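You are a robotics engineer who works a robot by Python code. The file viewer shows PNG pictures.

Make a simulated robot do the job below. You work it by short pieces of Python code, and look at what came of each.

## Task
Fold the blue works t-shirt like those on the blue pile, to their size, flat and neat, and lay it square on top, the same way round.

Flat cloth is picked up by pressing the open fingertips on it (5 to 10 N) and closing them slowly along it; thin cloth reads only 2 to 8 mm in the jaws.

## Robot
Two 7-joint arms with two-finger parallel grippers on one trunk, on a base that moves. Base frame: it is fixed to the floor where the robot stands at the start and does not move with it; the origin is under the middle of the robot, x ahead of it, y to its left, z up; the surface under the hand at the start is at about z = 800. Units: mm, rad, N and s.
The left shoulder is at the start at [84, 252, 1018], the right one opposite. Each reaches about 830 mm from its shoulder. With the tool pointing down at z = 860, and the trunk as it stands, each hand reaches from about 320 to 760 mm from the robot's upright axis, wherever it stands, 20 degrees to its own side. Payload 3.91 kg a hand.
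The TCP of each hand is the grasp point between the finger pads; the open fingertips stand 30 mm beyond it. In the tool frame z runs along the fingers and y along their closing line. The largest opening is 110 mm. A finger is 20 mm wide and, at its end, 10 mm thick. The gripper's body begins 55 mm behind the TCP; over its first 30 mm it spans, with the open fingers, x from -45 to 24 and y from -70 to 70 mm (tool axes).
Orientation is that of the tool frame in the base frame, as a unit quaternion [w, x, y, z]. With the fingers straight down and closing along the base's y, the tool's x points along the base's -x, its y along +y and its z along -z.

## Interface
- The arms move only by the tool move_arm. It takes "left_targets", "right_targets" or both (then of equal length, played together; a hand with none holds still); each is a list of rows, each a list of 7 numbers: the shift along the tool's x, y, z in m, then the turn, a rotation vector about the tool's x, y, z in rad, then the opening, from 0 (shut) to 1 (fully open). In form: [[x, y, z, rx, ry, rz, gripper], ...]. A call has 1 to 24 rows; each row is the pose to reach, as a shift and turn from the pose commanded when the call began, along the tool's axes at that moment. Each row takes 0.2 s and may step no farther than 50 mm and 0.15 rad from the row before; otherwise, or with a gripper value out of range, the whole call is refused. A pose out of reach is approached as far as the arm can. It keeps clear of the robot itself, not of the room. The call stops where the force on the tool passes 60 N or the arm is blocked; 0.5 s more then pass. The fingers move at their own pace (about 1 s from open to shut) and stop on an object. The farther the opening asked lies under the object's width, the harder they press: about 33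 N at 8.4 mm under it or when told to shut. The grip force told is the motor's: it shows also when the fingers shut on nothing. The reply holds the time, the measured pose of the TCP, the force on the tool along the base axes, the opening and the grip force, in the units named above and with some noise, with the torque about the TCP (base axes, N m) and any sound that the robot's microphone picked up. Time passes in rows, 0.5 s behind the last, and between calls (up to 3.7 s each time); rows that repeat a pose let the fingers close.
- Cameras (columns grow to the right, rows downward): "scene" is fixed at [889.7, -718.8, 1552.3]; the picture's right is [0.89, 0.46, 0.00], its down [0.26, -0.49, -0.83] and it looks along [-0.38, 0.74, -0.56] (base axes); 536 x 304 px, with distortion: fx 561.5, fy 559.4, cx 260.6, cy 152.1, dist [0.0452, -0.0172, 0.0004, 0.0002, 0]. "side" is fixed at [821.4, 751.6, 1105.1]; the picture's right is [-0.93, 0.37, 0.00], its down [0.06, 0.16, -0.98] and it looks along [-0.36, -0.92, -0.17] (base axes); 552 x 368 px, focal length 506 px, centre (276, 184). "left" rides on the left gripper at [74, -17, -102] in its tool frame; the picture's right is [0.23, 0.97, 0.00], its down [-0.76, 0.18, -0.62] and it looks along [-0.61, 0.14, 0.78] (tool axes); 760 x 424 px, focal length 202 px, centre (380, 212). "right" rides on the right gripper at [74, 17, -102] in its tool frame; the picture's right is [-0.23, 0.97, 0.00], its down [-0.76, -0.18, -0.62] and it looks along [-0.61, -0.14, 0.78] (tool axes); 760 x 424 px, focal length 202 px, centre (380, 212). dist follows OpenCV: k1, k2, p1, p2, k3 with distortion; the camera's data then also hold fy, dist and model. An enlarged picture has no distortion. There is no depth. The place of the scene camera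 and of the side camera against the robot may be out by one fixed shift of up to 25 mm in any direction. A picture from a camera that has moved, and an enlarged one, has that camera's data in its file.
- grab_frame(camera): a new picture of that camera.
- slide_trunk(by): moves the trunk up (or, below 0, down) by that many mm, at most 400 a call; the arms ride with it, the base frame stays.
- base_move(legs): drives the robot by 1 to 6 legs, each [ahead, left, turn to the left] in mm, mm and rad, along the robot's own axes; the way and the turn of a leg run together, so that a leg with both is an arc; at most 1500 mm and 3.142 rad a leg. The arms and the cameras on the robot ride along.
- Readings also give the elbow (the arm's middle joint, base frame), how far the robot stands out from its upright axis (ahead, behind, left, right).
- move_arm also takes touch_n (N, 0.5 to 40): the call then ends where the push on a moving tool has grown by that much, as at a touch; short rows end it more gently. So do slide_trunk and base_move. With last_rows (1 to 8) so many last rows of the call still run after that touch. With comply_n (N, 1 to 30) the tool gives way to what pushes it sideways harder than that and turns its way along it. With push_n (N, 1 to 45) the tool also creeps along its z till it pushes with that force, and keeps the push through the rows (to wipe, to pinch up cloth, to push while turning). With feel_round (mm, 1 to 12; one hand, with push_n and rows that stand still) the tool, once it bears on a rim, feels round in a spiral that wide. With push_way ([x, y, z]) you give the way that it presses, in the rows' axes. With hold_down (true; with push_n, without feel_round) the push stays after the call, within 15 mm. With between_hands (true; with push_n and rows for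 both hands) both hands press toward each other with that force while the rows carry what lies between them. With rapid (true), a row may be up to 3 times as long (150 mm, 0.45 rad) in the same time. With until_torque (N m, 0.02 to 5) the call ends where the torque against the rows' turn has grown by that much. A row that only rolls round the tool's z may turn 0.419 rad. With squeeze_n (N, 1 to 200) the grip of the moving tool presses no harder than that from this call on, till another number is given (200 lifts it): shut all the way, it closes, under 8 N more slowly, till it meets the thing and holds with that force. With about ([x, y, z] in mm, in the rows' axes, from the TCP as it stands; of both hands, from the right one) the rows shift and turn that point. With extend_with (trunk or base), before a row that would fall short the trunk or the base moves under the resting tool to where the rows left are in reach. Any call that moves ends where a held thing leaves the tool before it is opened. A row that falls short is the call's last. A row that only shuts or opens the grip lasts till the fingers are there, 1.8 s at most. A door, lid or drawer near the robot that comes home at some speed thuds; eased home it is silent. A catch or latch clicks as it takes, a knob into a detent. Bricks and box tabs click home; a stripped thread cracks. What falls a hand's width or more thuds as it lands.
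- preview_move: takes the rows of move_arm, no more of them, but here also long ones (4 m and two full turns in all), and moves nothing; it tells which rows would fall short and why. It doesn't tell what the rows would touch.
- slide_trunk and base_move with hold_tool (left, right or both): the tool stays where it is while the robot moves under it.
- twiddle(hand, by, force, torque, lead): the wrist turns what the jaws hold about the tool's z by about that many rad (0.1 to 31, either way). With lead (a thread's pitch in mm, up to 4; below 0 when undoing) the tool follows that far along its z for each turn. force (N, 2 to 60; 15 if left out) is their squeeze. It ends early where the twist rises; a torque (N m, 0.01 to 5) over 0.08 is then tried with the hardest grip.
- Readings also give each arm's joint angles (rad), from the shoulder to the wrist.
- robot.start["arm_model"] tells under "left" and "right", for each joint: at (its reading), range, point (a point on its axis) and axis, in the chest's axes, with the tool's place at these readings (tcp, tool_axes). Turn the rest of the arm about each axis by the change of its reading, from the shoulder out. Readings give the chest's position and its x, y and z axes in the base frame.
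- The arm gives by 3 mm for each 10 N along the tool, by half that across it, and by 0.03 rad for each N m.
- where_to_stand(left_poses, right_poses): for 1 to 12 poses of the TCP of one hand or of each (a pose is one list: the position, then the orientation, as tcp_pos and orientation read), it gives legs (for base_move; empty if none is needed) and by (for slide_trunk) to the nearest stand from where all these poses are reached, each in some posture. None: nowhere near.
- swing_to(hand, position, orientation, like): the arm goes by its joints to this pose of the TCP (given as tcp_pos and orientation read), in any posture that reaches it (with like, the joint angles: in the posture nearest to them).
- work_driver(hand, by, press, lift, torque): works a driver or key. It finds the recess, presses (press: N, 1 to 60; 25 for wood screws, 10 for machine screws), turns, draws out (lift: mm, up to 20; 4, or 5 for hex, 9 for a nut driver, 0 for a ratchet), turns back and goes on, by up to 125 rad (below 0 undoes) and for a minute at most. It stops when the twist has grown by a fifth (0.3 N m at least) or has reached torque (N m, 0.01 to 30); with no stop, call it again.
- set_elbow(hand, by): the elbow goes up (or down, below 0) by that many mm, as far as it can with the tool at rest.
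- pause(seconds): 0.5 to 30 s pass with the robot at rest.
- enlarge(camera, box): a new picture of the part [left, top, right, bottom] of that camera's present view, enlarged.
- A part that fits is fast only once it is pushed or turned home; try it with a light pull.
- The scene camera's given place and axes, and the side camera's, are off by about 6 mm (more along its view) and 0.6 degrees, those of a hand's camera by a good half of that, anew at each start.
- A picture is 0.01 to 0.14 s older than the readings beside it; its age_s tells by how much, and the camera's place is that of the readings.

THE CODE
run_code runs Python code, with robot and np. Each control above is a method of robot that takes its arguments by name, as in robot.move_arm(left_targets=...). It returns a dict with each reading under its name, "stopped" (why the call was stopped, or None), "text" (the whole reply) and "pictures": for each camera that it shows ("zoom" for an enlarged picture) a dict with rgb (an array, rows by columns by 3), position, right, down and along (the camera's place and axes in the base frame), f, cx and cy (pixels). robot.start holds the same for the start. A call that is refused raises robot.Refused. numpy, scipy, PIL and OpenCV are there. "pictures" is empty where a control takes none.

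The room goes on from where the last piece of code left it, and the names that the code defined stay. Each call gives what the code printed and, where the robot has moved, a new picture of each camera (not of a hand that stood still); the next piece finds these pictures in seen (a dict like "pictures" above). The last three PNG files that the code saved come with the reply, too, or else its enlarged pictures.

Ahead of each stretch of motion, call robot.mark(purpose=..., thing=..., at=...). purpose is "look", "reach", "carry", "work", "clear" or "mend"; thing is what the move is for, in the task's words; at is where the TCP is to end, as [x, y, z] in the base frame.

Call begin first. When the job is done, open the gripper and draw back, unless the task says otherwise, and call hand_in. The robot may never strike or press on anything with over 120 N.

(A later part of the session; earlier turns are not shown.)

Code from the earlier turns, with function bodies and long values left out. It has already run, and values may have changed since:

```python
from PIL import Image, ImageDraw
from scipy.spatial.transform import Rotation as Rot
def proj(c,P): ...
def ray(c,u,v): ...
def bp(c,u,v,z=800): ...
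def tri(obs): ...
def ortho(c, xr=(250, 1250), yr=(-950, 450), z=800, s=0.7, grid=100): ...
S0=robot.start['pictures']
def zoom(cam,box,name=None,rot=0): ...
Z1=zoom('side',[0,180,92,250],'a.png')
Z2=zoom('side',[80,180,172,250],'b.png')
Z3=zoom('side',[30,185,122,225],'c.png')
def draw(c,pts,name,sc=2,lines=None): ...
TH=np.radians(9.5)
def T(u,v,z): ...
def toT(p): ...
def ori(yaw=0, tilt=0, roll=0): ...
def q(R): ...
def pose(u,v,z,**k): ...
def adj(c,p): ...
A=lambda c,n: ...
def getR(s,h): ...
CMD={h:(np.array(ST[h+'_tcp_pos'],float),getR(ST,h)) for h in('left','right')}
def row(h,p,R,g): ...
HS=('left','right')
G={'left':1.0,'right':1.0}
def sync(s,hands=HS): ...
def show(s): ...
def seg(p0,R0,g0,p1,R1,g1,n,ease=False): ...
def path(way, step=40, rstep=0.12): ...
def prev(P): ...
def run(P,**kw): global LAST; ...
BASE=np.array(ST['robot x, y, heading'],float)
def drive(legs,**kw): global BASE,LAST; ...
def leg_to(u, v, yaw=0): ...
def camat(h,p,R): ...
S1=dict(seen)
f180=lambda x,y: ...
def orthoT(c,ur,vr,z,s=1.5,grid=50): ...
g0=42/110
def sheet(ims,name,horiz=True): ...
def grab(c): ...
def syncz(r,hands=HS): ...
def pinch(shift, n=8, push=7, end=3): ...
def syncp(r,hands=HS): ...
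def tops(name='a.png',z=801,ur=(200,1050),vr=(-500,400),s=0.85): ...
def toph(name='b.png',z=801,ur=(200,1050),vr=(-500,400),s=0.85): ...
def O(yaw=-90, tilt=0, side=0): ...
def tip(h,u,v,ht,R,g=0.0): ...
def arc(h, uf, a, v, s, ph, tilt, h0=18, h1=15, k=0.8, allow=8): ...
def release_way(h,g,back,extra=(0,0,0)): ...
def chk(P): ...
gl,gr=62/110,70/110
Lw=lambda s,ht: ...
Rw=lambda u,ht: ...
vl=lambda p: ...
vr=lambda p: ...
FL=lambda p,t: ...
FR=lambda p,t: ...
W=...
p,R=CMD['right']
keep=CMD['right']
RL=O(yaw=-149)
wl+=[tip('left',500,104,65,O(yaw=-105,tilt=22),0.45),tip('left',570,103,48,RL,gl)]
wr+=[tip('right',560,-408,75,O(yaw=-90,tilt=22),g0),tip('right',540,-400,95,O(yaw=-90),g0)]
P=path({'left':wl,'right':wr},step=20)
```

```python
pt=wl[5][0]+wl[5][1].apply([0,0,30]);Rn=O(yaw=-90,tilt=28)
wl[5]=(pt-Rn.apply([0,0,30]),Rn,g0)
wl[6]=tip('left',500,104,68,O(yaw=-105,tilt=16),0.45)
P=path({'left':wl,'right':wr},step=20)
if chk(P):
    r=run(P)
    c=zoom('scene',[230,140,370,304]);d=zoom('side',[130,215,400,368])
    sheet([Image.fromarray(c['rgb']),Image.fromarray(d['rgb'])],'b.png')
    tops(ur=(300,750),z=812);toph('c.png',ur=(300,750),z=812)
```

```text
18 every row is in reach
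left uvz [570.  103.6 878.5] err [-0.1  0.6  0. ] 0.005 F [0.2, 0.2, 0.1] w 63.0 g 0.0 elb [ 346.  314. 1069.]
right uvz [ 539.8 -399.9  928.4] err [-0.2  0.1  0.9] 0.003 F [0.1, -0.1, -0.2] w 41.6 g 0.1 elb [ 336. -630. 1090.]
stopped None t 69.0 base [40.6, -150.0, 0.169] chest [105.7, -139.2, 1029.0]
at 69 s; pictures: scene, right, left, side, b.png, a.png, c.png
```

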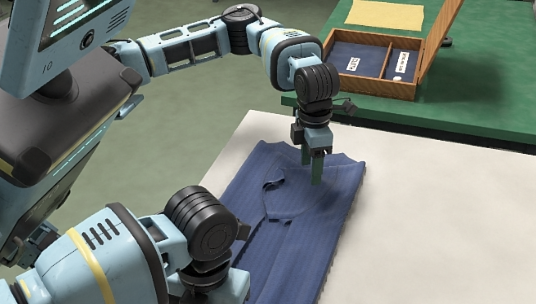

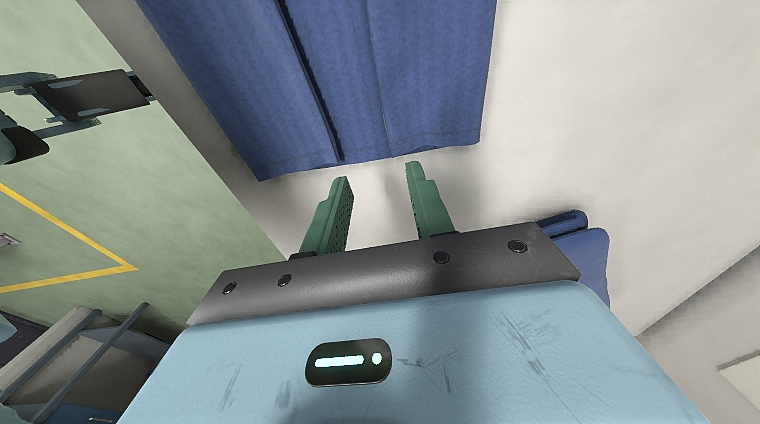

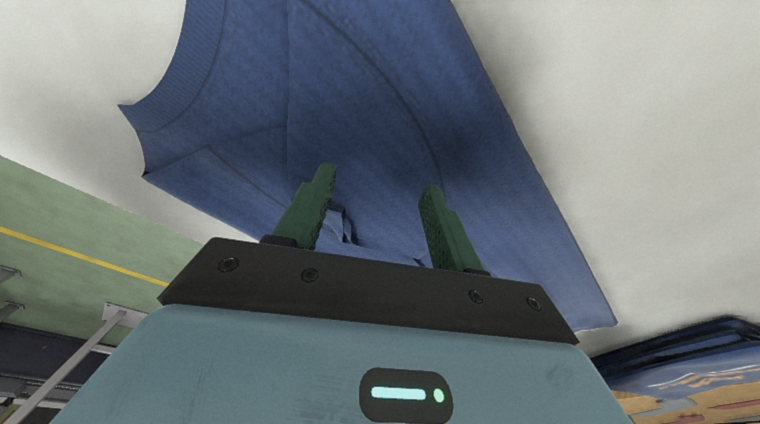

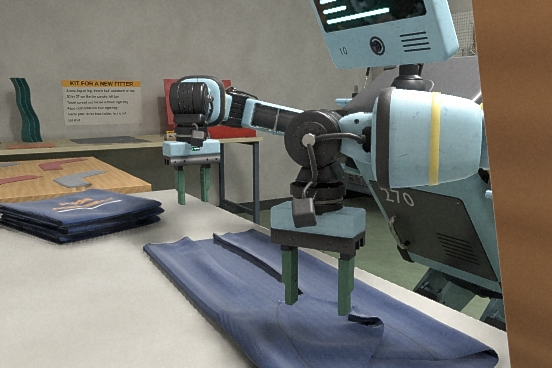

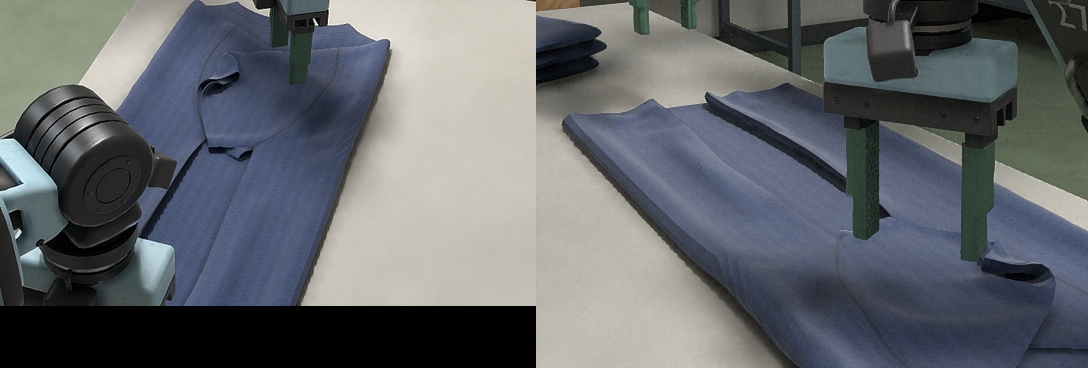

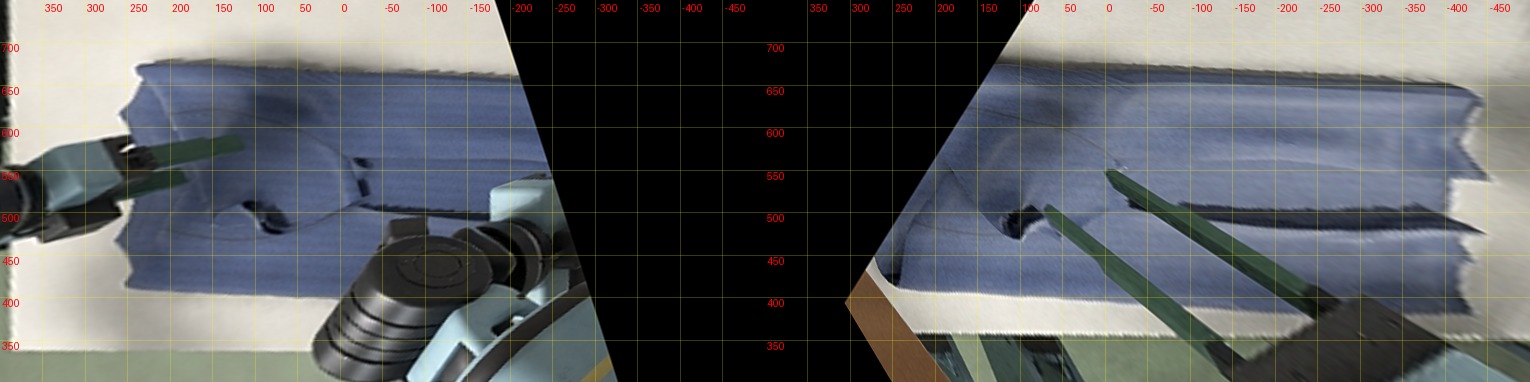

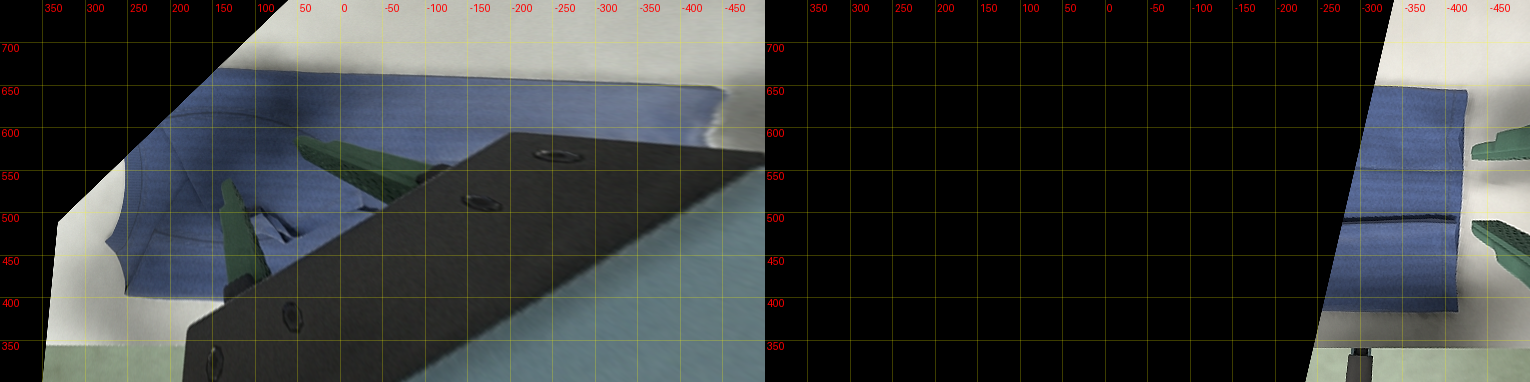

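```python
c=A(zoom('scene',[250,160,320,215]),'scene');d=A(zoom('side',[320,290,410,350]),'side');a=zoom('left',[290,170,430,270])
sheet([Image.fromarray(c['rgb']),Image.fromarray(d['rgb'])],'b.png');Image.fromarray(a['rgb']).save('a.png')
sheet([orthoT(x,(400,600),(0,200),822,s=2.2,grid=20) for x in(c,d,a)],'c.png')
```

```text
at 69 s; pictures: b.png, a.png, c.png
```

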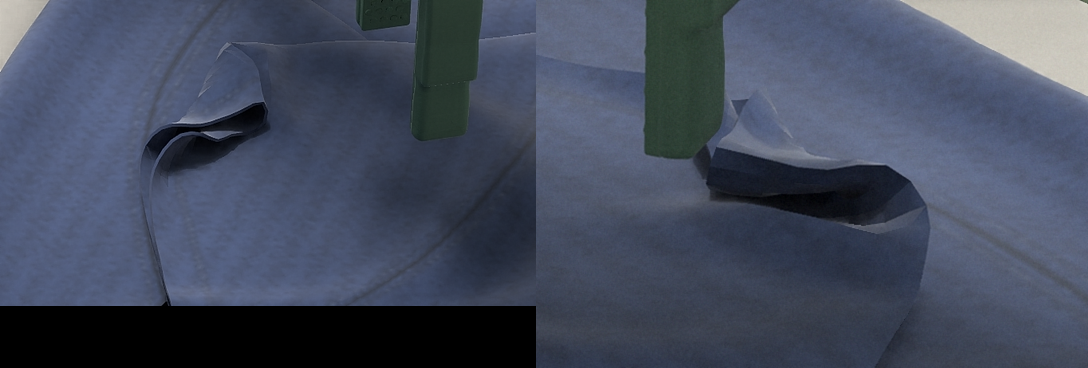

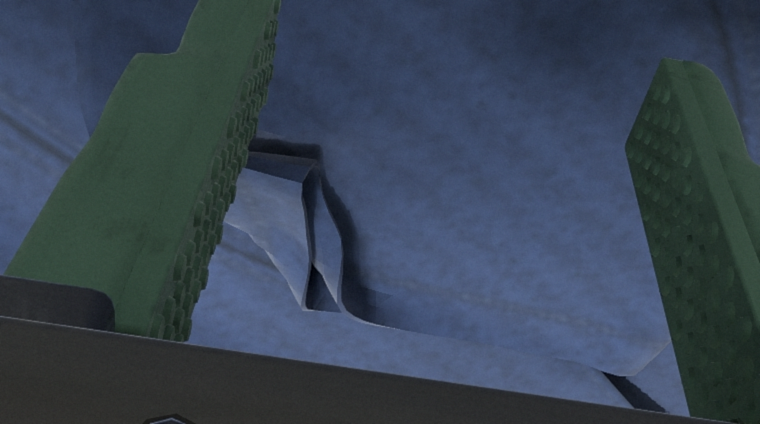

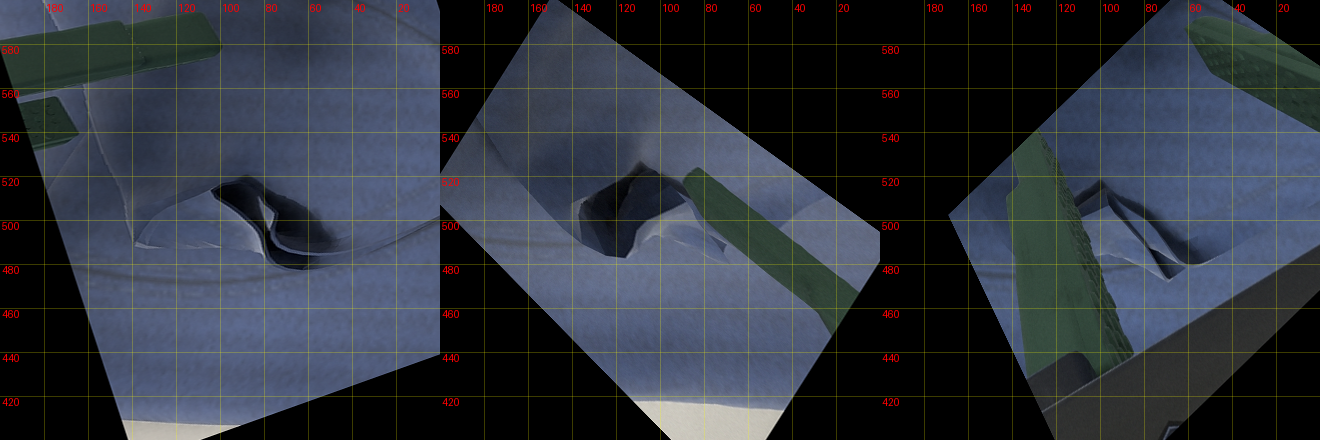

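```python
robot.mark(purpose='work',thing='blue works t-shirt: stroke the sleeve tip flat',at=list(T(435,100,875)))
RL=O(yaw=-135);gs=14/110
P=path({'left':[tip('left',556,101,30,RL,gs),tip('left',544,100,16,RL,gs),tip('left',462,99,16,RL,gs),tip('left',440,99,22,RL,gs),tip('left',430,105,50,RL,gs)]},step=14)
if chk(P):
    r=run(P)
    c=zoom('scene',[220,130,380,250]);d=zoom('side',[260,260,510,368])
    sheet([Image.fromarray(c['rgb']),Image.fromarray(d['rgb'])],'b.png')
    tops(ur=(300,750),z=808)
```

```text
16 every row is in reach
left uvz [429.7 106.3 881.3] err [-0.5  1.3  0.8] 0.004 F [0.3, 0.2, 0.1] w 13.8 g 0.0 elb [ 277.  374. 1068.]
right uvz [ 539.7 -400.   928.4] err [-0.3 -0.   0.9] 0.003 F [0.1, 0.0, -0.2] w 41.6 g 0.0 elb [ 336. -630. 1089.]
stopped None t 72.6 base [40.6, -150.0, 0.169] chest [105.9, -139.4, 1026.8]
at 73 s; pictures: scene, left, side, b.png, a.png
```

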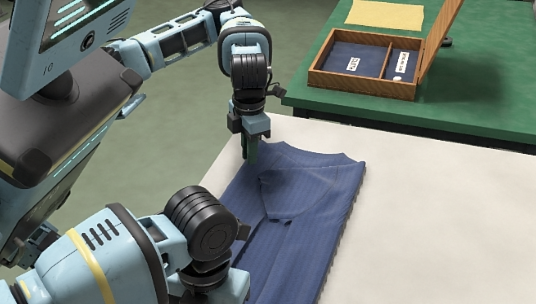

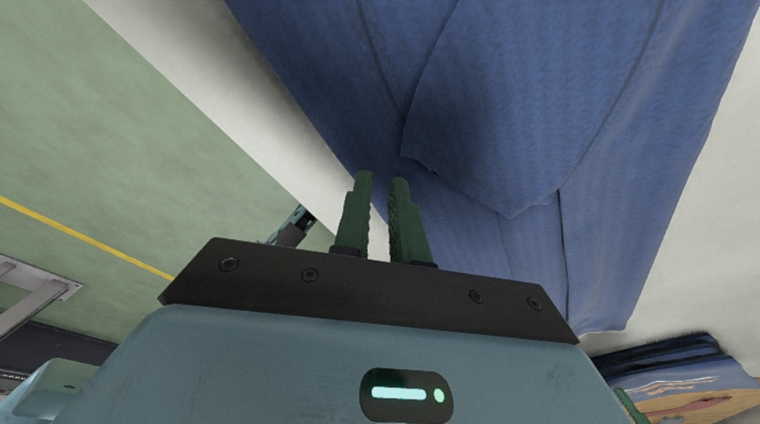

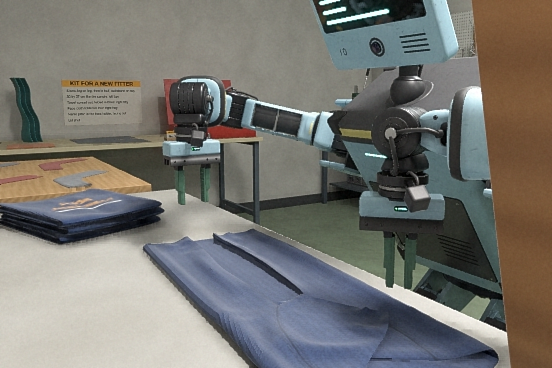

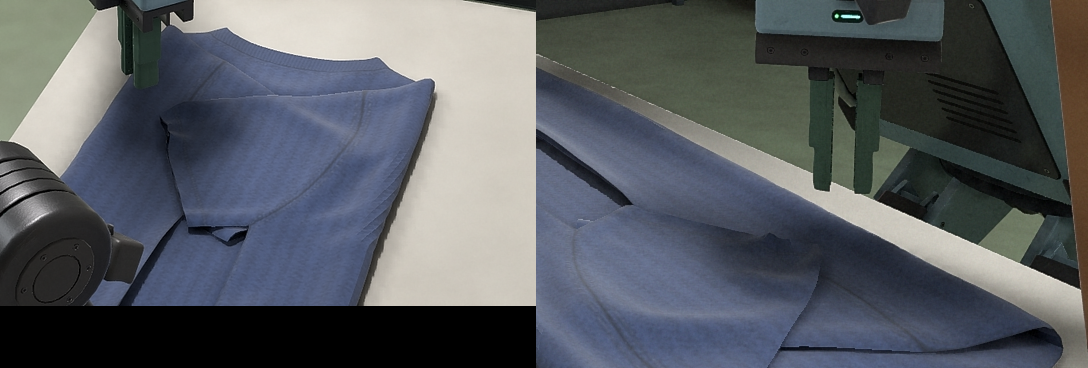

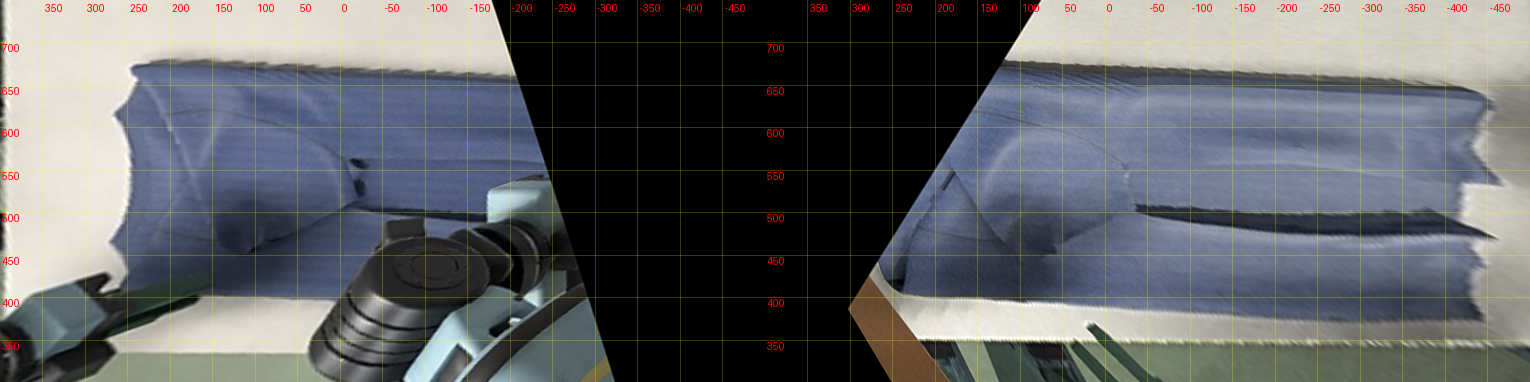

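```python
sc0=A(S0['scene'],'scene')
for n,o in {'box near bottom':[(S0['left'],610,42),(S1['left'],605,119),(sc0,307,85)],'box near top':[(S0['left'],647,41),(S1['left'],634,127),(sc0,308,68)],'box far bottom':[(S0['left'],508,216),(S1['left'],502,236),(sc0,415,101)],'hinge':[(S0['left'],520,234),(S1['left'],521,261),(sc0,416,84)],'green corner':[(S1['left'],585,60),(sc0,281,96)]}.items():
    p,e=tri(o);print(n,toT(p).round(),e)
# lid edge seen by scene and side
for nm,c_,px in[('scene',sc0,[(416,84),(465,0)]),('side',A(S0['side'],'side'),[(474,0),(511,368)])]:
    for p in px:
        d=toT(ray(c_,*p));c=toT(c_['position']);print(nm,p,[(c+d*(V-c[1])/d[1]).round() for V in(500,530,560)])
z1,z2,z3=A(Z1,'side'),A(Z2,'side'),A(Z3,'side')
for n,P_ in{'near collar pt':T(728,-966,836),'near corner':T(660,-966,841),'far collar pt':T(865,-905,838),'far corner':T(930,-867,841)}.items(): print(n,proj(z1,P_).round(),proj(z2,P_).round())
print(LAST['left_joint angles'],LAST['right_joint angles'])
```

```text
box near bottom [462. 521. 841.] [array([-0.5,  0.5]), array([ 0.5, -0.4]), array([ 0.1, -0. ])]
box near top [463. 510. 897.] [array([-0.9, -0.1]), array([1. , 1.3]), array([-0.4,  0.3])]
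box far bottom [754. 540. 825.] [array([ 2.7, -2.6]), array([-1.8,  4.4]), array([-1.6,  1.6])]
hinge [752. 539. 888.] [array([ 6.3, -1.7]), array([-8., -1.]), array([ 0.1, -2.1])]
green corner [412. 426. 846.] [array([-0.5,  1.3]), array([-0.5,  0. ])]
scene (416, 84) [array([752., 500., 901.]), array([752., 530., 886.]), array([752., 560., 871.])]
scene (465, 0) [array([ 826.,  500., 1129.]), array([ 827.,  530., 1120.]), array([ 828.,  560., 1110.])]
side (474, 0) [array([ 801.,  500., 1143.]), array([ 838.,  530., 1134.]), array([ 876.,  560., 1126.])]
side (511, 368) [array([ 771.,  500., 1018.]), array([ 817.,  530., 1046.]), array([ 864.,  560., 1075.])]
near collar pt [321.  98.] [-66.  98.]
near corner [448.  76.] [62. 76.]
far collar pt [ 50. 143.] [-336.  143.]
far corner [-95. 166.] [-482.  166.]
[2.489, 1.061, -1.735, 2.225, 1.754, -1.569, -1.21] [2.494, 0.824, -1.684, 1.765, -1.337, 1.646, -0.632]
at 73 s; pictures: none, as the robot has not moved
```

```python
def stand_now():
    b=toT(np.array([*BASE[:2],0]));return (b[0],b[1],np.degrees(BASE[2]-TH))
def rel(w,st):
    # pose as seen from stand st -> equivalent pose for the present stand
    p,R,g=w;Rz=Rot.from_euler('z',BASE[2]-TH-np.radians(st[2]))
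    return (Rz.apply(p-T(st[0],st[1],0))+[BASE[0],BASE[1],0],Rz*R,g)
def pv(items):
    r=robot.preview_move(left_targets=[row('left',*rel(l,st)) for st,l,_ in items],right_targets=[row('right',*rel(x,st)) for st,_,x in items]);print(r['text'])
def both(v,ht,side,g=0,uL=626,uR=443,out=0):
    du=(v-230)*0.036
    return tip('left',uL+du,v-7,ht,O(yaw=-92,side=side,tilt=-out),g),tip('right',uR+du,v,ht,O(yaw=-92,side=side,tilt=out),g)
for s1,s2 in [((70,200,-30),(70,-450,-30)),((70,260,-35),(70,-400,-35)),((70,200,-20),(70,-520,-20))]:
    sm=(s1[0],s1[1]-230,s1[2])
    it=[(s1,*both(230,60,-30,0.4,645,425)),(s1,*both(230,5,-30,0.4,645,425)),(s1,*both(230,5,-30)),(s1,*both(150,130,-15)),(s1,*both(20,265,0)),
        (s2,*both(-210,265,10)),(s2,*both(-295,165,25)),(s2,*both(-385,25,45)),(s2,*both(-430,70,45,0.4))]
    print(s1,s2);pv(it)
```

```text
(70, 200, -30) (70, -450, -30)
left hand would fall short: row 6, 7 (row 6: joint 1, 6 at its end (1 is at the shoulder); short by 171.0 mm and 0.087 rad; another posture of the arm reaches the last pose; with extend_with the robot looks for a place from which the rows are in reach)
right hand would fall short: row 1, 2, 3, 4, 5, 6, 7, 8 (row 1: the arm would meet the robot's body; short by 165.0 mm and 0.227 rad; another posture of the arm reaches the last pose; with extend_with the robot looks for a place from which the rows are in reach)
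(70, 260, -35) (70, -400, -35)
left hand would fall short: row 6, 7 (row 6: joint 1, 6 at its end (1 is at the shoulder); short by 170.0 mm and 0.087 rad; another posture of the arm reaches the last pose; with extend_with the robot looks for a place from which the rows are in reach)
right hand would fall short: row 1, 2, 3, 4, 6, 7, 8 (row 1: the arm would meet the robot's body; short by 139.0 mm and 0.227 rad; another posture of the arm reaches the last pose; with extend_with the robot looks for a place from which the rows are in reach)
(70, 200, -20) (70, -520, -20)
left hand would fall short: row 6, 7 (row 6: joint 1, 6 at its end (1 is at the shoulder); short by 144.0 mm and 0.052 rad; another posture of the arm reaches the last pose; with extend_with the robot looks for a place from which the rows are in reach)
right hand would fall short: row 1, 2, 3, 4, 6, 7, 8 (row 1: the arm would meet the robot's body; short by 114.0 mm and 0.157 rad; another posture of the arm reaches the last pose; with extend_with the robot looks for a place from which the rows are in reach)
at 73 s; pictures: scene, side
```

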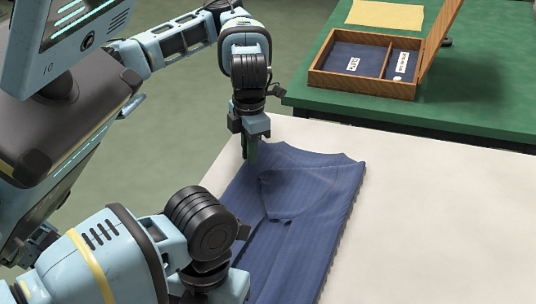

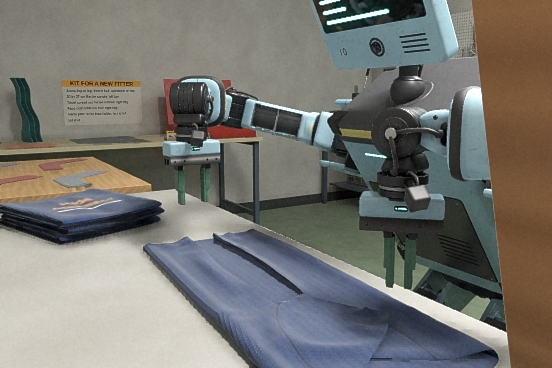

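```python
def both(v,ht,side,g=0,uN=443,uF=626,out=0):
    du=(v-230)*0.036
    return tip('left',uN+du,v,ht,O(yaw=-92,side=side,tilt=out),g),tip('right',uF+du,v-7,ht,O(yaw=-92,side=side,tilt=-out),g)
def stn(s,dv): return (s[0],s[1]+dv,s[2])
for s1,d1,d2 in [((60,-80,45),-200,-700),((20,-30,35),-200,-680),((100,-130,55),-200,-700)]:
    it=[(s1,*both(230,60,-20,0.4,425,645)),(s1,*both(230,5,-20,0.4,425,645)),(s1,*both(230,5,-20)),(s1,*both(150,130,0)),(stn(s1,d1),*both(150,130,0)),(stn(s1,d1),*both(20,265,25)),
        (stn(s1,d2),*both(-210,265,25)),(stn(s1,d2),*both(-295,165,40)),(stn(s1,d2),*both(-385,25,55)),(stn(s1,d2),*both(-410,70,45,0.4))]
    print(s1,d1,d2);pv(it)
```

```text
(60, -80, 45) -200 -700
right hand would fall short: row 5, 7, 8 (row 5: the arm is stretched; short by 7.0 mm and 0.0 rad; another posture of the arm reaches the last pose; with extend_with the robot looks for a place from which the rows are in reach)
(20, -30, 35) -200 -680
right hand would fall short: row 5, 7, 8 (row 5: the arm is stretched; short by 41.0 mm and 0.0 rad; another posture of the arm reaches the last pose; with extend_with the robot looks for a place from which the rows are in reach)
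(100, -130, 55) -200 -700
right hand would fall short: row 7 (row 7: the arm is stretched; short by 66.0 mm and 0.0 rad; another posture of the arm reaches the last pose; with extend_with the robot looks for a place from which the rows are in reach)
at 73 s; pictures: scene, side
```

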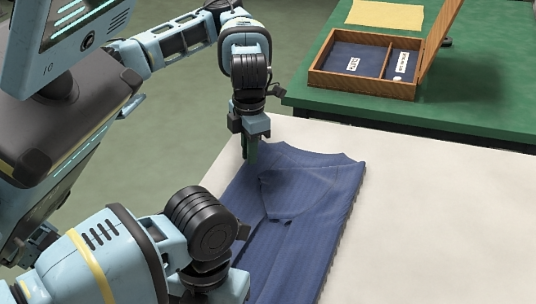

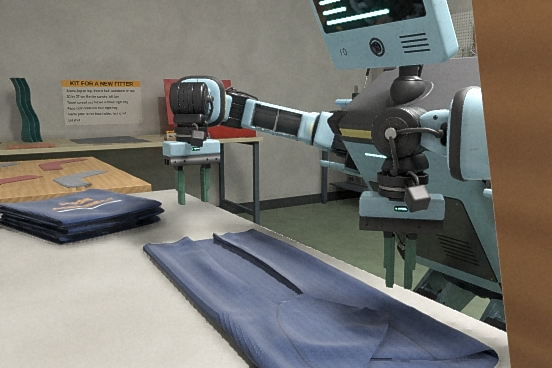

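```python
for s1,d2,sp in [((80,-100,45),-560,20),((80,-100,45),-600,30),((60,-90,45),-560,30),((100,-130,50),-540,30)]:
    it=[(s1,*both(230,60,-20,0.4,425,645)),(s1,*both(230,5,-20,0.4,425,645)),(s1,*both(230,5,-20)),(s1,*both(150,130,0)),(s1,*both(80,210,sp*.6)),(s1,*both(20,265,sp)),
        (stn(s1,d2),*both(-210,265,sp)),(stn(s1,d2),*both(-295,165,40)),(stn(s1,d2),*both(-385,25,55)),(stn(s1,d2),*both(-410,70,45,0.4))]
    print(s1,d2,sp);pv(it)
```

```text
(80, -100, 45) -560 20
left hand would fall short: row 5, 6, 7, 9, 10 (row 5: the arm would meet the robot's body; short by 15.0 mm and 0.035 rad; no clear posture reaches the last pose from here; it does with the base -71.0 mm ahead and -71.0 to the left; it does with the tool turned by [-0.454, 0.017, -0.244] rad about the base axes; with extend_with the robot looks for a place from which the rows are in reach)
(80, -100, 45) -600 30
left hand would fall short: row 5, 6, 7, 9, 10 (row 5: the arm would meet the robot's body; short by 31.0 mm and 0.087 rad; the last pose is in reach with the trunk moved by 100.0 mm; with extend_with the robot looks for a place from which the rows are in reach)
(60, -90, 45) -560 30
left hand would fall short: row 5, 6, 7, 9, 10 (row 5: the arm would meet the robot's body; short by 60.0 mm and 0.175 rad; no clear posture reaches the last pose from here; it does with the base -71.0 mm ahead and -71.0 to the left; it does with the tool turned by [-0.454, 0.017, -0.244] rad about the base axes; with extend_with the robot looks for a place from which the rows are in reach)
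(100, -130, 50) -540 30
left hand would fall short: row 5, 6, 7, 9, 10 (row 5: the arm would meet the robot's body; short by 25.0 mm and 0.07 rad; no clear posture reaches the last pose from here; it does with the base -71.0 mm ahead and -71.0 to the left; it does with the tool turned by [-0.454, 0.052, -0.244] rad about the base axes; with extend_with the robot looks for a place from which the rows are in reach)
at 73 s; pictures: scene, side
```

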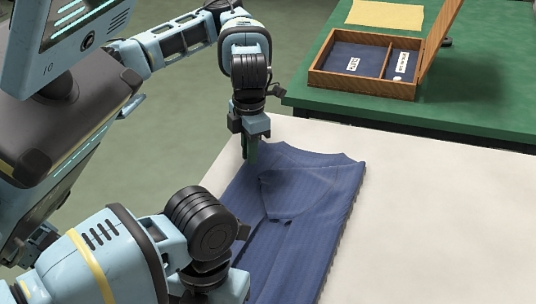

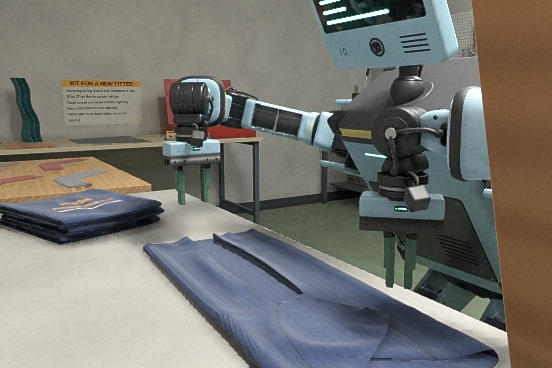

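```python
for s1,d1,s2 in [((70,-80,45),-190,(70,-745,45)),((70,-80,45),-190,(50,-740,45)),((70,-80,45),-190,(70,-770,45))]:
    it=[(s1,*both(232,60,-20,0.4,425,645)),(s1,*both(232,5,-20,0.4,425,645)),(s1,*both(232,5,-20)),(s1,*both(165,120,0)),(stn(s1,d1),*both(165,120,0)),(stn(s1,d1),*both(45,255,35)),
        (s2,*both(-205,255,35)),(s2,*both(-292,165,45)),(s2,*both(-398,30,50)),(s2,*both(-420,75,40,0.4))]
    print(s1,d1,s2);pv(it)
```

```text
(70, -80, 45) -190 (70, -745, 45)
right hand would fall short: row 5, 7 (row 5: the arm is stretched; short by 4.0 mm and 0.0 rad; another posture of the arm reaches the last pose; with extend_with the robot looks for a place from which the rows are in reach)
(70, -80, 45) -190 (50, -740, 45)
right hand would fall short: row 5, 7 (row 5: the arm is stretched; short by 4.0 mm and 0.0 rad; another posture of the arm reaches the last pose; with extend_with the robot looks for a place from which the rows are in reach)
(70, -80, 45) -190 (70, -770, 45)
right hand would fall short: row 5, 7 (row 5: the arm is stretched; short by 4.0 mm and 0.0 rad; another posture of the arm reaches the last pose; with extend_with the robot looks for a place from which the rows are in reach)
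at 73 s; pictures: scene, side
```

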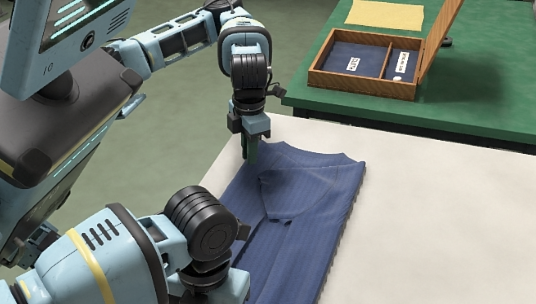

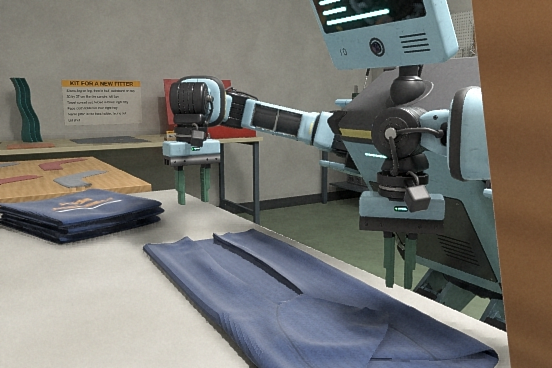

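```python
for s1,d1,s2 in [((75,-80,45),-170,(70,-700,45)),((75,-80,45),-170,(70,-720,45))]:
    it=[(s1,*both(232,60,-20,0.4,425,645)),(s1,*both(232,5,-20,0.4,425,645)),(s1,*both(232,5,-20)),(s1,*both(165,120,0)),(stn(s1,d1),*both(165,120,0)),(stn(s1,d1),*both(45,255,30)),
        (s2,*both(-205,255,30)),(s2,*both(-292,165,42)),(s2,*both(-398,30,48)),(s2,*both(-420,75,40,0.4))]
    print(s1,d1,s2);pv(it)
print(stand_now(),LAST['stands out'])
# where the hands would be after riding to s1
s1=(75,-80,45)
for h in HS:
    Rz=Rot.from_euler('z',TH+np.radians(s1[2])-BASE[2]);print(h,toT(Rz.apply(CMD[h][0]-[*BASE[:2],0])+T(s1[0],s1[1],0)).round())
```

```text
(75, -80, 45) -170 (70, -700, 45)
left hand would fall short: row 9, 10 (row 9: the arm would meet the robot's body; short by 55.0 mm and 0.035 rad; the last pose is in reach with the trunk moved by 50.0 mm; with extend_with the robot looks for a place from which the rows are in reach)
(75, -80, 45) -170 (70, -720, 45)
left hand would fall short: row 9 (row 9: the arm would meet the robot's body; short by 22.0 mm and 0.017 rad; another posture of the arm reaches the last pose; with extend_with the robot looks for a place from which the rows are in reach)
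(np.float64(15.384683103463672), np.float64(-154.6602777891143), np.float64(0.18298673771091253)) [580.0, 320.0, 590.0, 550.0]
left [186. 396. 880.]
right [620. 116. 928.]
at 73 s; pictures: scene, side
```

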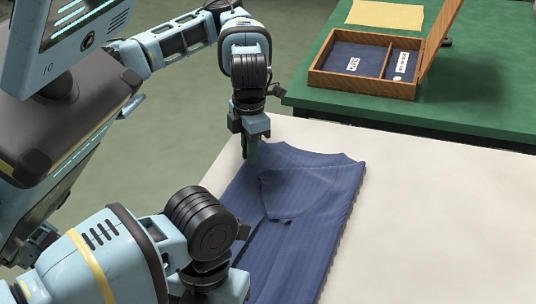

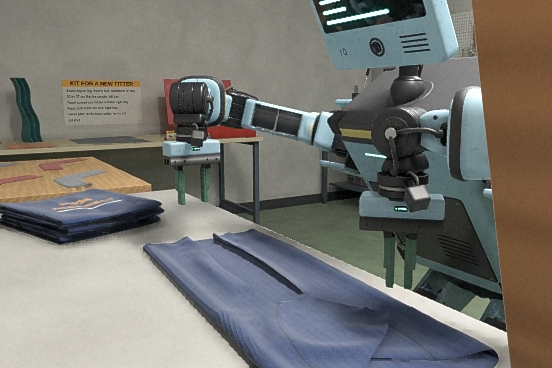

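```python
robot.mark(purpose='reach',thing='blue works t-shirt: shoulder corners',at=list(T(425,232,880)))
r=drive([leg_to(75,-80,45)]);sync(r);print(stand_now())
g1=44/110
l,x=both(232,50,-20,g1,430,641)
P=path({'left':[tip('left',330,300,75,O(yaw=-92,side=-10),0.3),l],'right':[tip('right',640,170,80,O(yaw=-70,side=-10),g1),x]},step=35)
if chk(P):
    r=run(P)
    sheet([orthoT(grab('left'),(340,560),(100,320),808,s=2.6,grid=20),orthoT(grab('right'),(520,740),(100,320),808,s=2.6,grid=20)],'a.png')
```

```text
left uvz [179.1 401.3 880.6] err [-1.7  4.2  0.1] 0.005 F [-0.1, 0.5, -0.1] w 13.8 g 0.1 elb [-118.  480. 1068.]
right uvz [617.  125.1 928.2] err [-0.5  4.5  0.7] 0.005 F [-0.2, 0.2, -0.3] w 41.6 g 0.1 elb [ 638. -182. 1089.]
stopped None t 74.9 base [85.9, -67.3, 0.961] chest [124.0, -9.0, 1026.7]
(np.float64(73.61422929762458), np.float64(-80.5546103268879), np.float64(45.56124411207211))
10 every row is in reach
left uvz [429.9 241.7 879.5] err [-0.1 -0.6  0.8] 0.004 F [-0.6, 0.4, 0.1] w 43.7 g 0.0 elb [ 145.  428. 1056.]
right uvz [641.2 235.  880.5] err [ 0.1 -0.2 -0.2] 0.005 F [0.0, 0.4, 0.1] w 44.5 g 0.1 elb [ 580.   -3. 1071.]
stopped None t 77.3 base [85.9, -67.3, 0.961] chest [124.1, -9.6, 1026.8]
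at 77 s; pictures: scene, right, left, side, a.png
```

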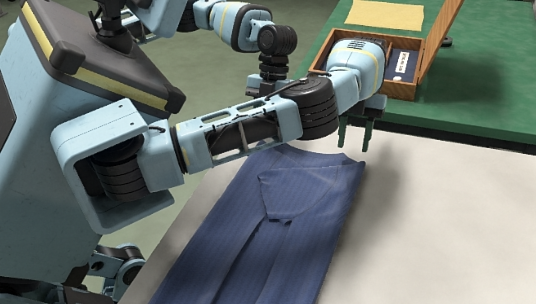

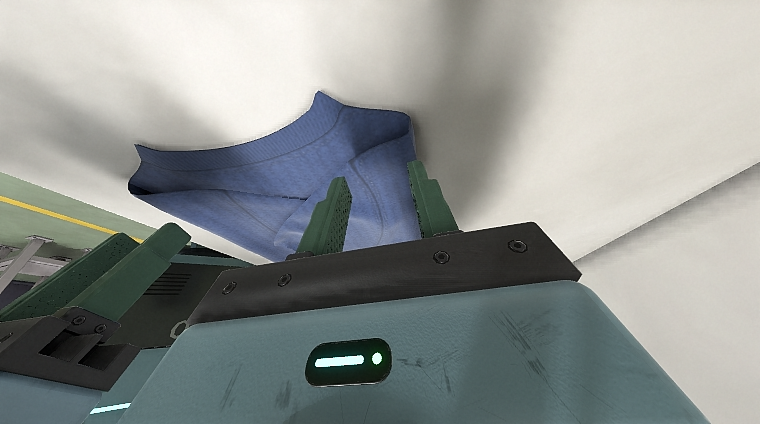

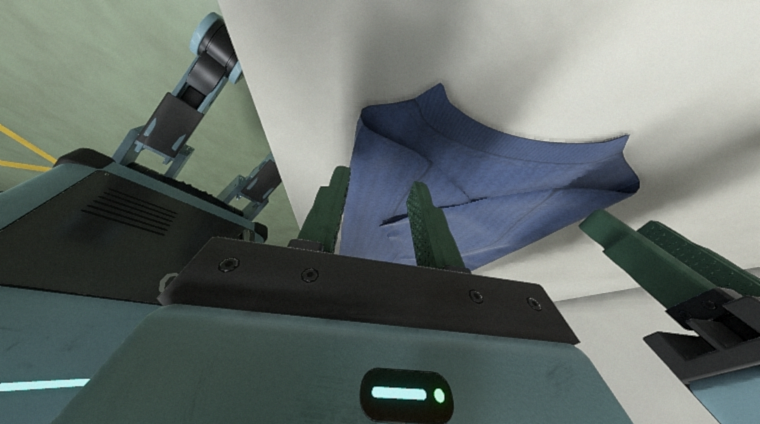

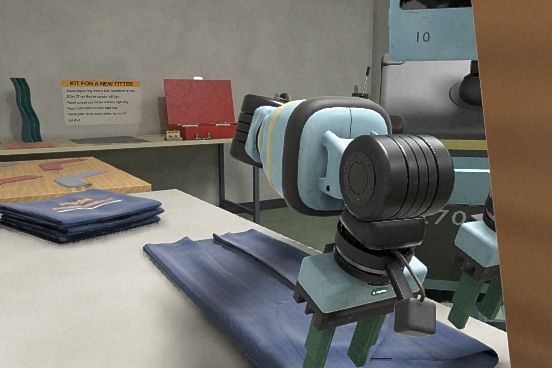

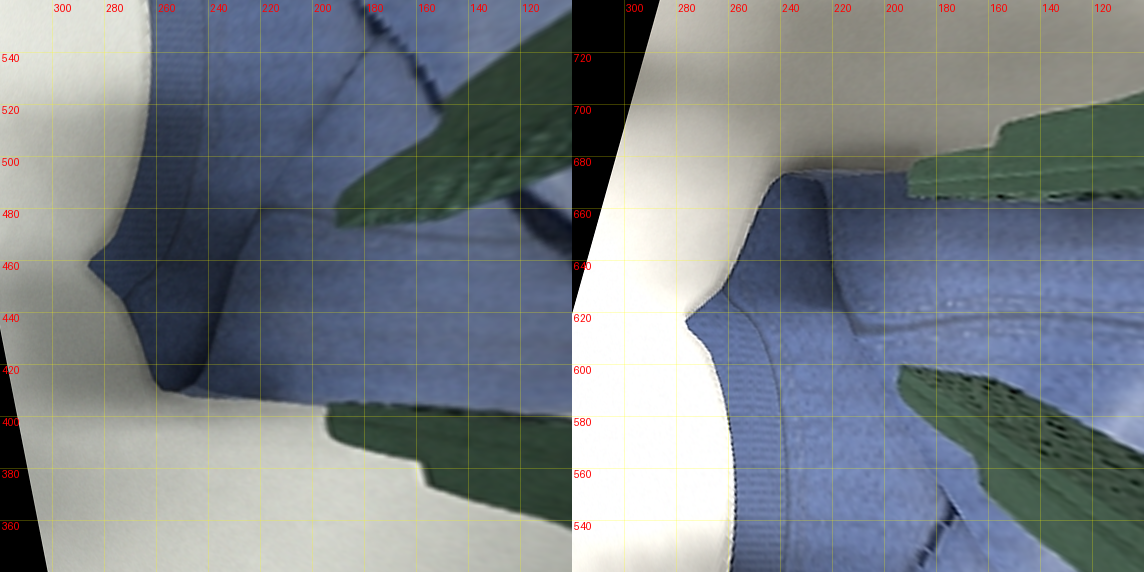

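```python
g1=41/110;RS=O(yaw=-92,side=-20)
P=path({'left':[tip('left',432,223,14,RS,g1)],'right':[tip('right',648,213,14,RS,g1)]},step=15)
def pinch(shift,n=8,push=7,end=4,**kw):
    P={}
    for h,d in shift.items():
        p,R=CMD[h];g=G[h]
        P[h]=[(p+np.array(d)*i/n,R,g*(1-i/n)) for i in range(1,n+1)]+[(p+np.array(d),R,0.0)]*end
    r=run(P,push_n=push,**kw);syncz(r,shift.keys());return r
PW=[float(x) for x in RS.inv().apply([0,0,-1])]
if chk(P):
    r=run(P)
    r=run({h:[P[h][-1]]*5 for h in HS},push_n=7,push_way=PW);syncz(r)
    a=zoom('left',[300,80,460,250]);b=zoom('right',[300,80,460,250])
    sheet([Image.fromarray(a['rgb']).rotate(180),Image.fromarray(b['rgb']).rotate(180)],'a.png',False)
```

```text
3 every row is in reach
left uvz [432.2 232.6 843.8] err [ 0.3 -0.7  1.1] 0.006 F [-0.7, 0.6, 0.4] w 40.7 g 0.1 elb [ 151.  426. 1038.]
right uvz [648.2 222.8 844.9] err [ 0.2 -0.4  0.2] 0.004 F [-0.1, 0.3, 0.0] w 41.6 g 0.1 elb [ 591.  -14. 1055.]
stopped None t 78.5 base [85.8, -67.3, 0.961] chest [124.1, -9.5, 1026.5]
left uvz [431.7 232.2 834.1] err [-0.2 -1.1 -8.6] 0.006 F [-0.2, 0.6, 3.4] w 40.7 g 0.1 elb [ 151.  426. 1032.]
right uvz [647.8 223.2 837.4] err [-0.2 -0.  -7.3] 0.009 F [0.7, -0.1, 6.3] w 38.8 g 0.4 elb [ 590.  -13. 1051.]
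stopped None t 80.3 base [85.9, -67.3, 0.961] chest [123.9, -9.9, 1026.5]
at 80 s; pictures: scene, right, left, side, a.png
```

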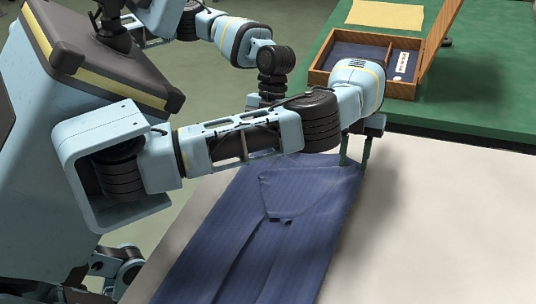

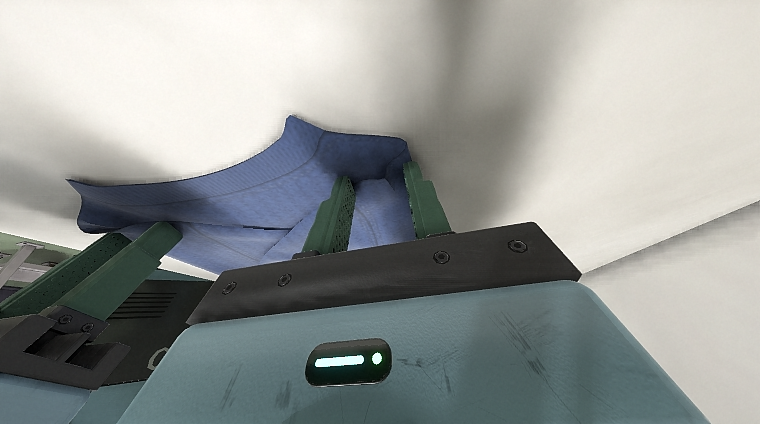

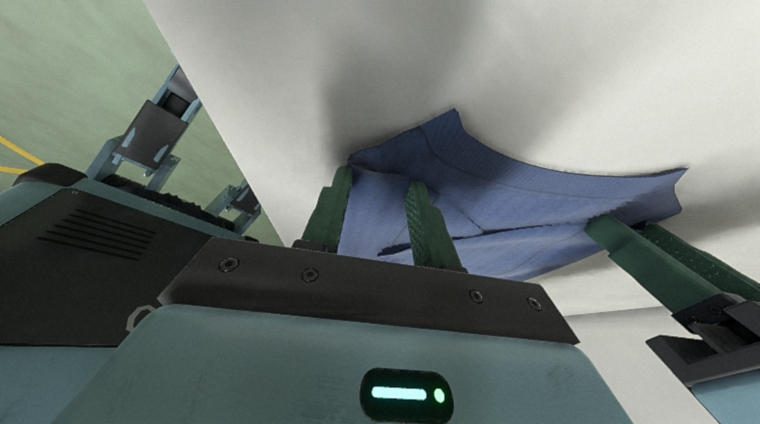

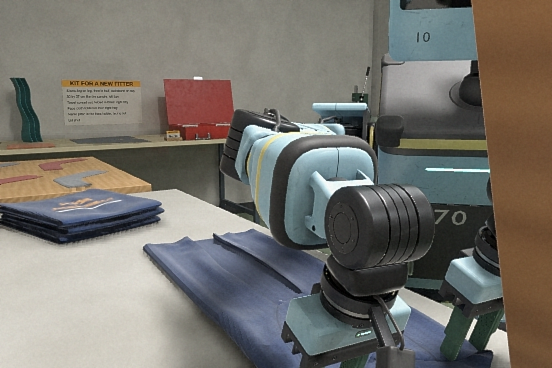

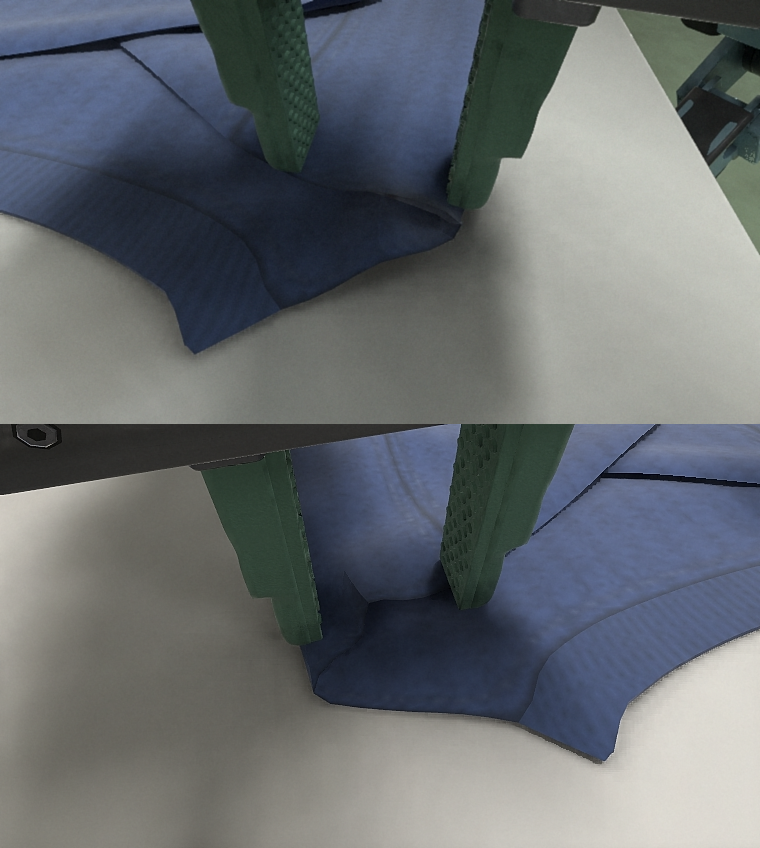

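```python
r=pinch({'left':T(16,0,0),'right':T(-16,0,0)},push_way=PW)
a=zoom('left',[300,80,460,250]);b=zoom('right',[300,80,460,250])
sheet([Image.fromarray(a['rgb']).rotate(180),Image.fromarray(b['rgb']).rotate(180)],'a.png',False)
```

```text
left uvz [447.2 232.1 833.5] err [-0.6 -1.3  0.4] 0.005 F [-2.4, -0.1, 8.9] w 7.4 g 10.2 elb [ 164.  417. 1029.]
right uvz [632.5 222.4 837.5] err [ 0.6 -0.8  2. ] 0.005 F [0.9, 0.5, 5.8] w 6.0 g 8.9 elb [ 593.  -16. 1052.]
stopped None t 83.0 base [85.9, -67.3, 0.961] chest [123.6, -10.1, 1026.5]
at 83 s; pictures: scene, right, left, side, a.png
```

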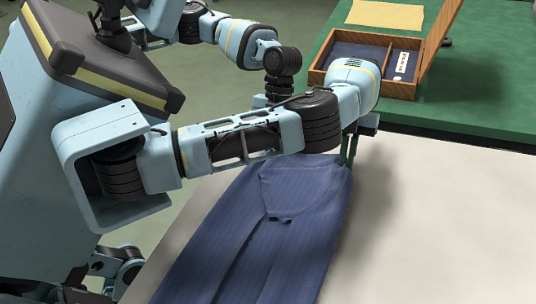

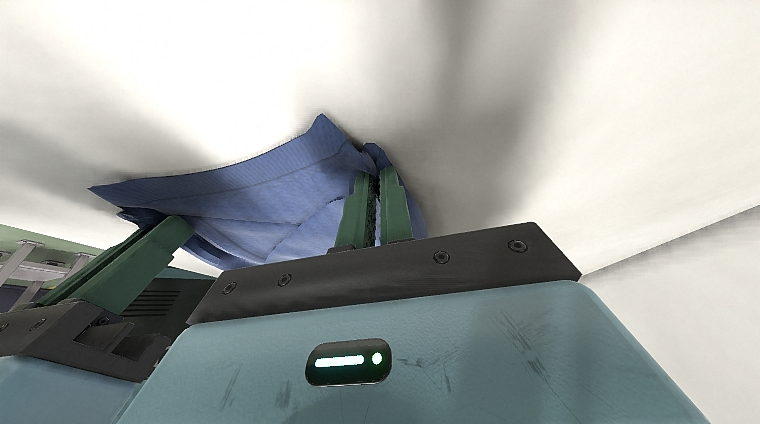

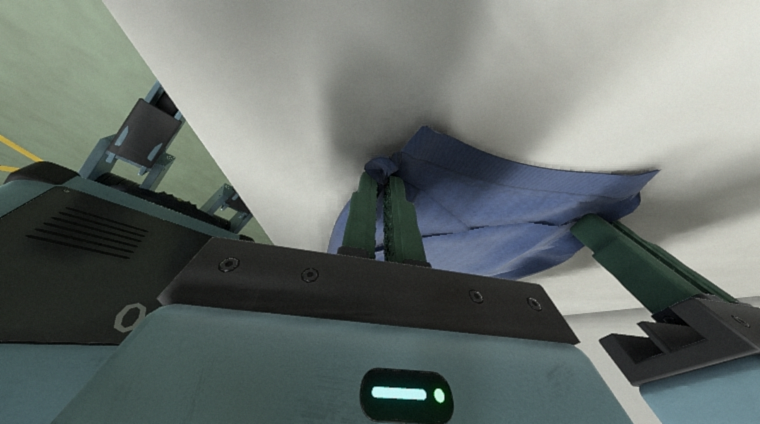

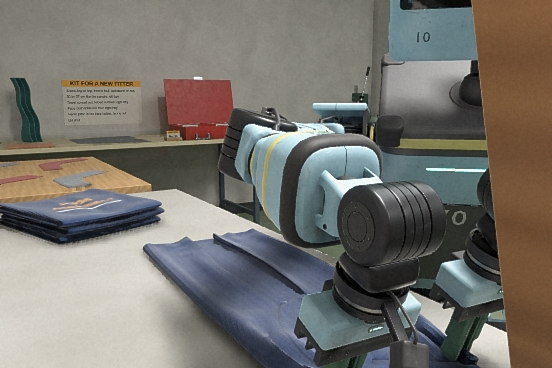

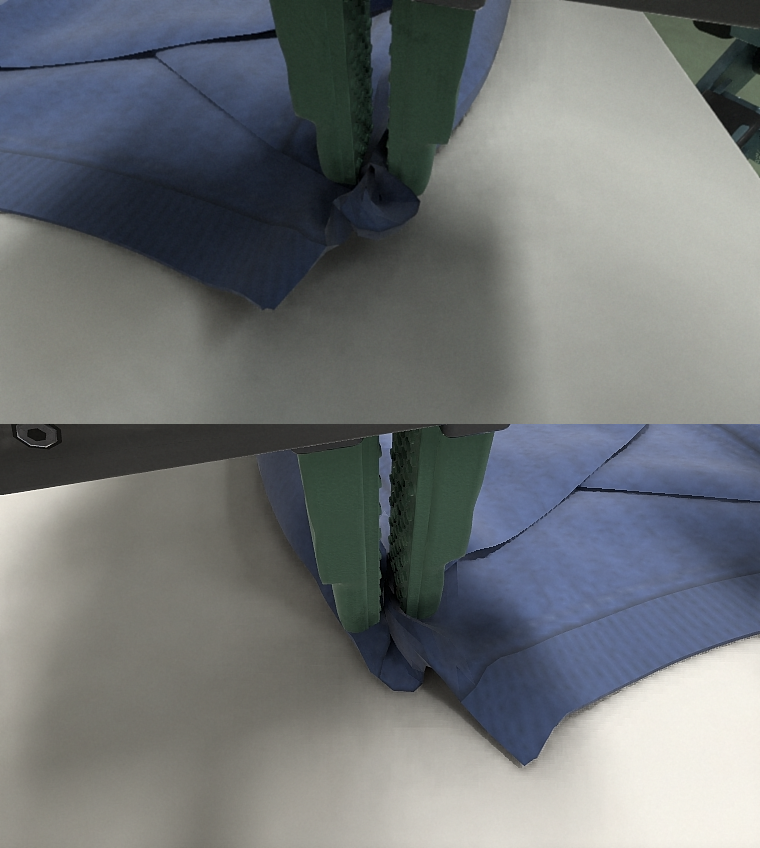

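```python
def both2(v,ht,side,g=0):
    du=(v-223)*0.036
    return tip('left',448+du,v,ht,O(yaw=-92,side=side),g),tip('right',632+du,v-9,ht,O(yaw=-92,side=side),g)
def W2(L): 
    x=[both2(*a) for a in L];return {'left':[a for a,_ in x],'right':[b for _,b in x]}
robot.mark(purpose='work',thing='blue works t-shirt: fold in half, collar onto the hem',at=list(T(425,-415,850)))
P=path(W2([(223,9,-20),(214,24,-17),(187,64,-10),(141,122,0)]),step=14)
if chk(P):
    r=run(P)
    a=zoom('left',[240,40,700,300]);b=zoom('right',[60,40,520,300])
    sheet([Image.fromarray(a['rgb']).rotate(180),Image.fromarray(b['rgb']).rotate(180)],'a.png',False)
```

```text
13 every row is in reach
left uvz [444.8 140.6 951.3] err [-0.2 -0.4 -1.2] 0.004 F [0.0, 0.4, -0.4] w 6.4 g 6.7 elb [ 206.  336. 1139.]
right uvz [628.8 131.5 952.8] err [-0.1 -0.5 -1.7] 0.005 F [-0.1, 0.2, -0.2] w 4.6 g 33.3 elb [ 635. -173. 1099.]
stopped None t 86.2 base [85.9, -67.2, 0.961] chest [124.3, -9.2, 1026.3]
at 86 s; pictures: scene, right, left, side, a.png
```

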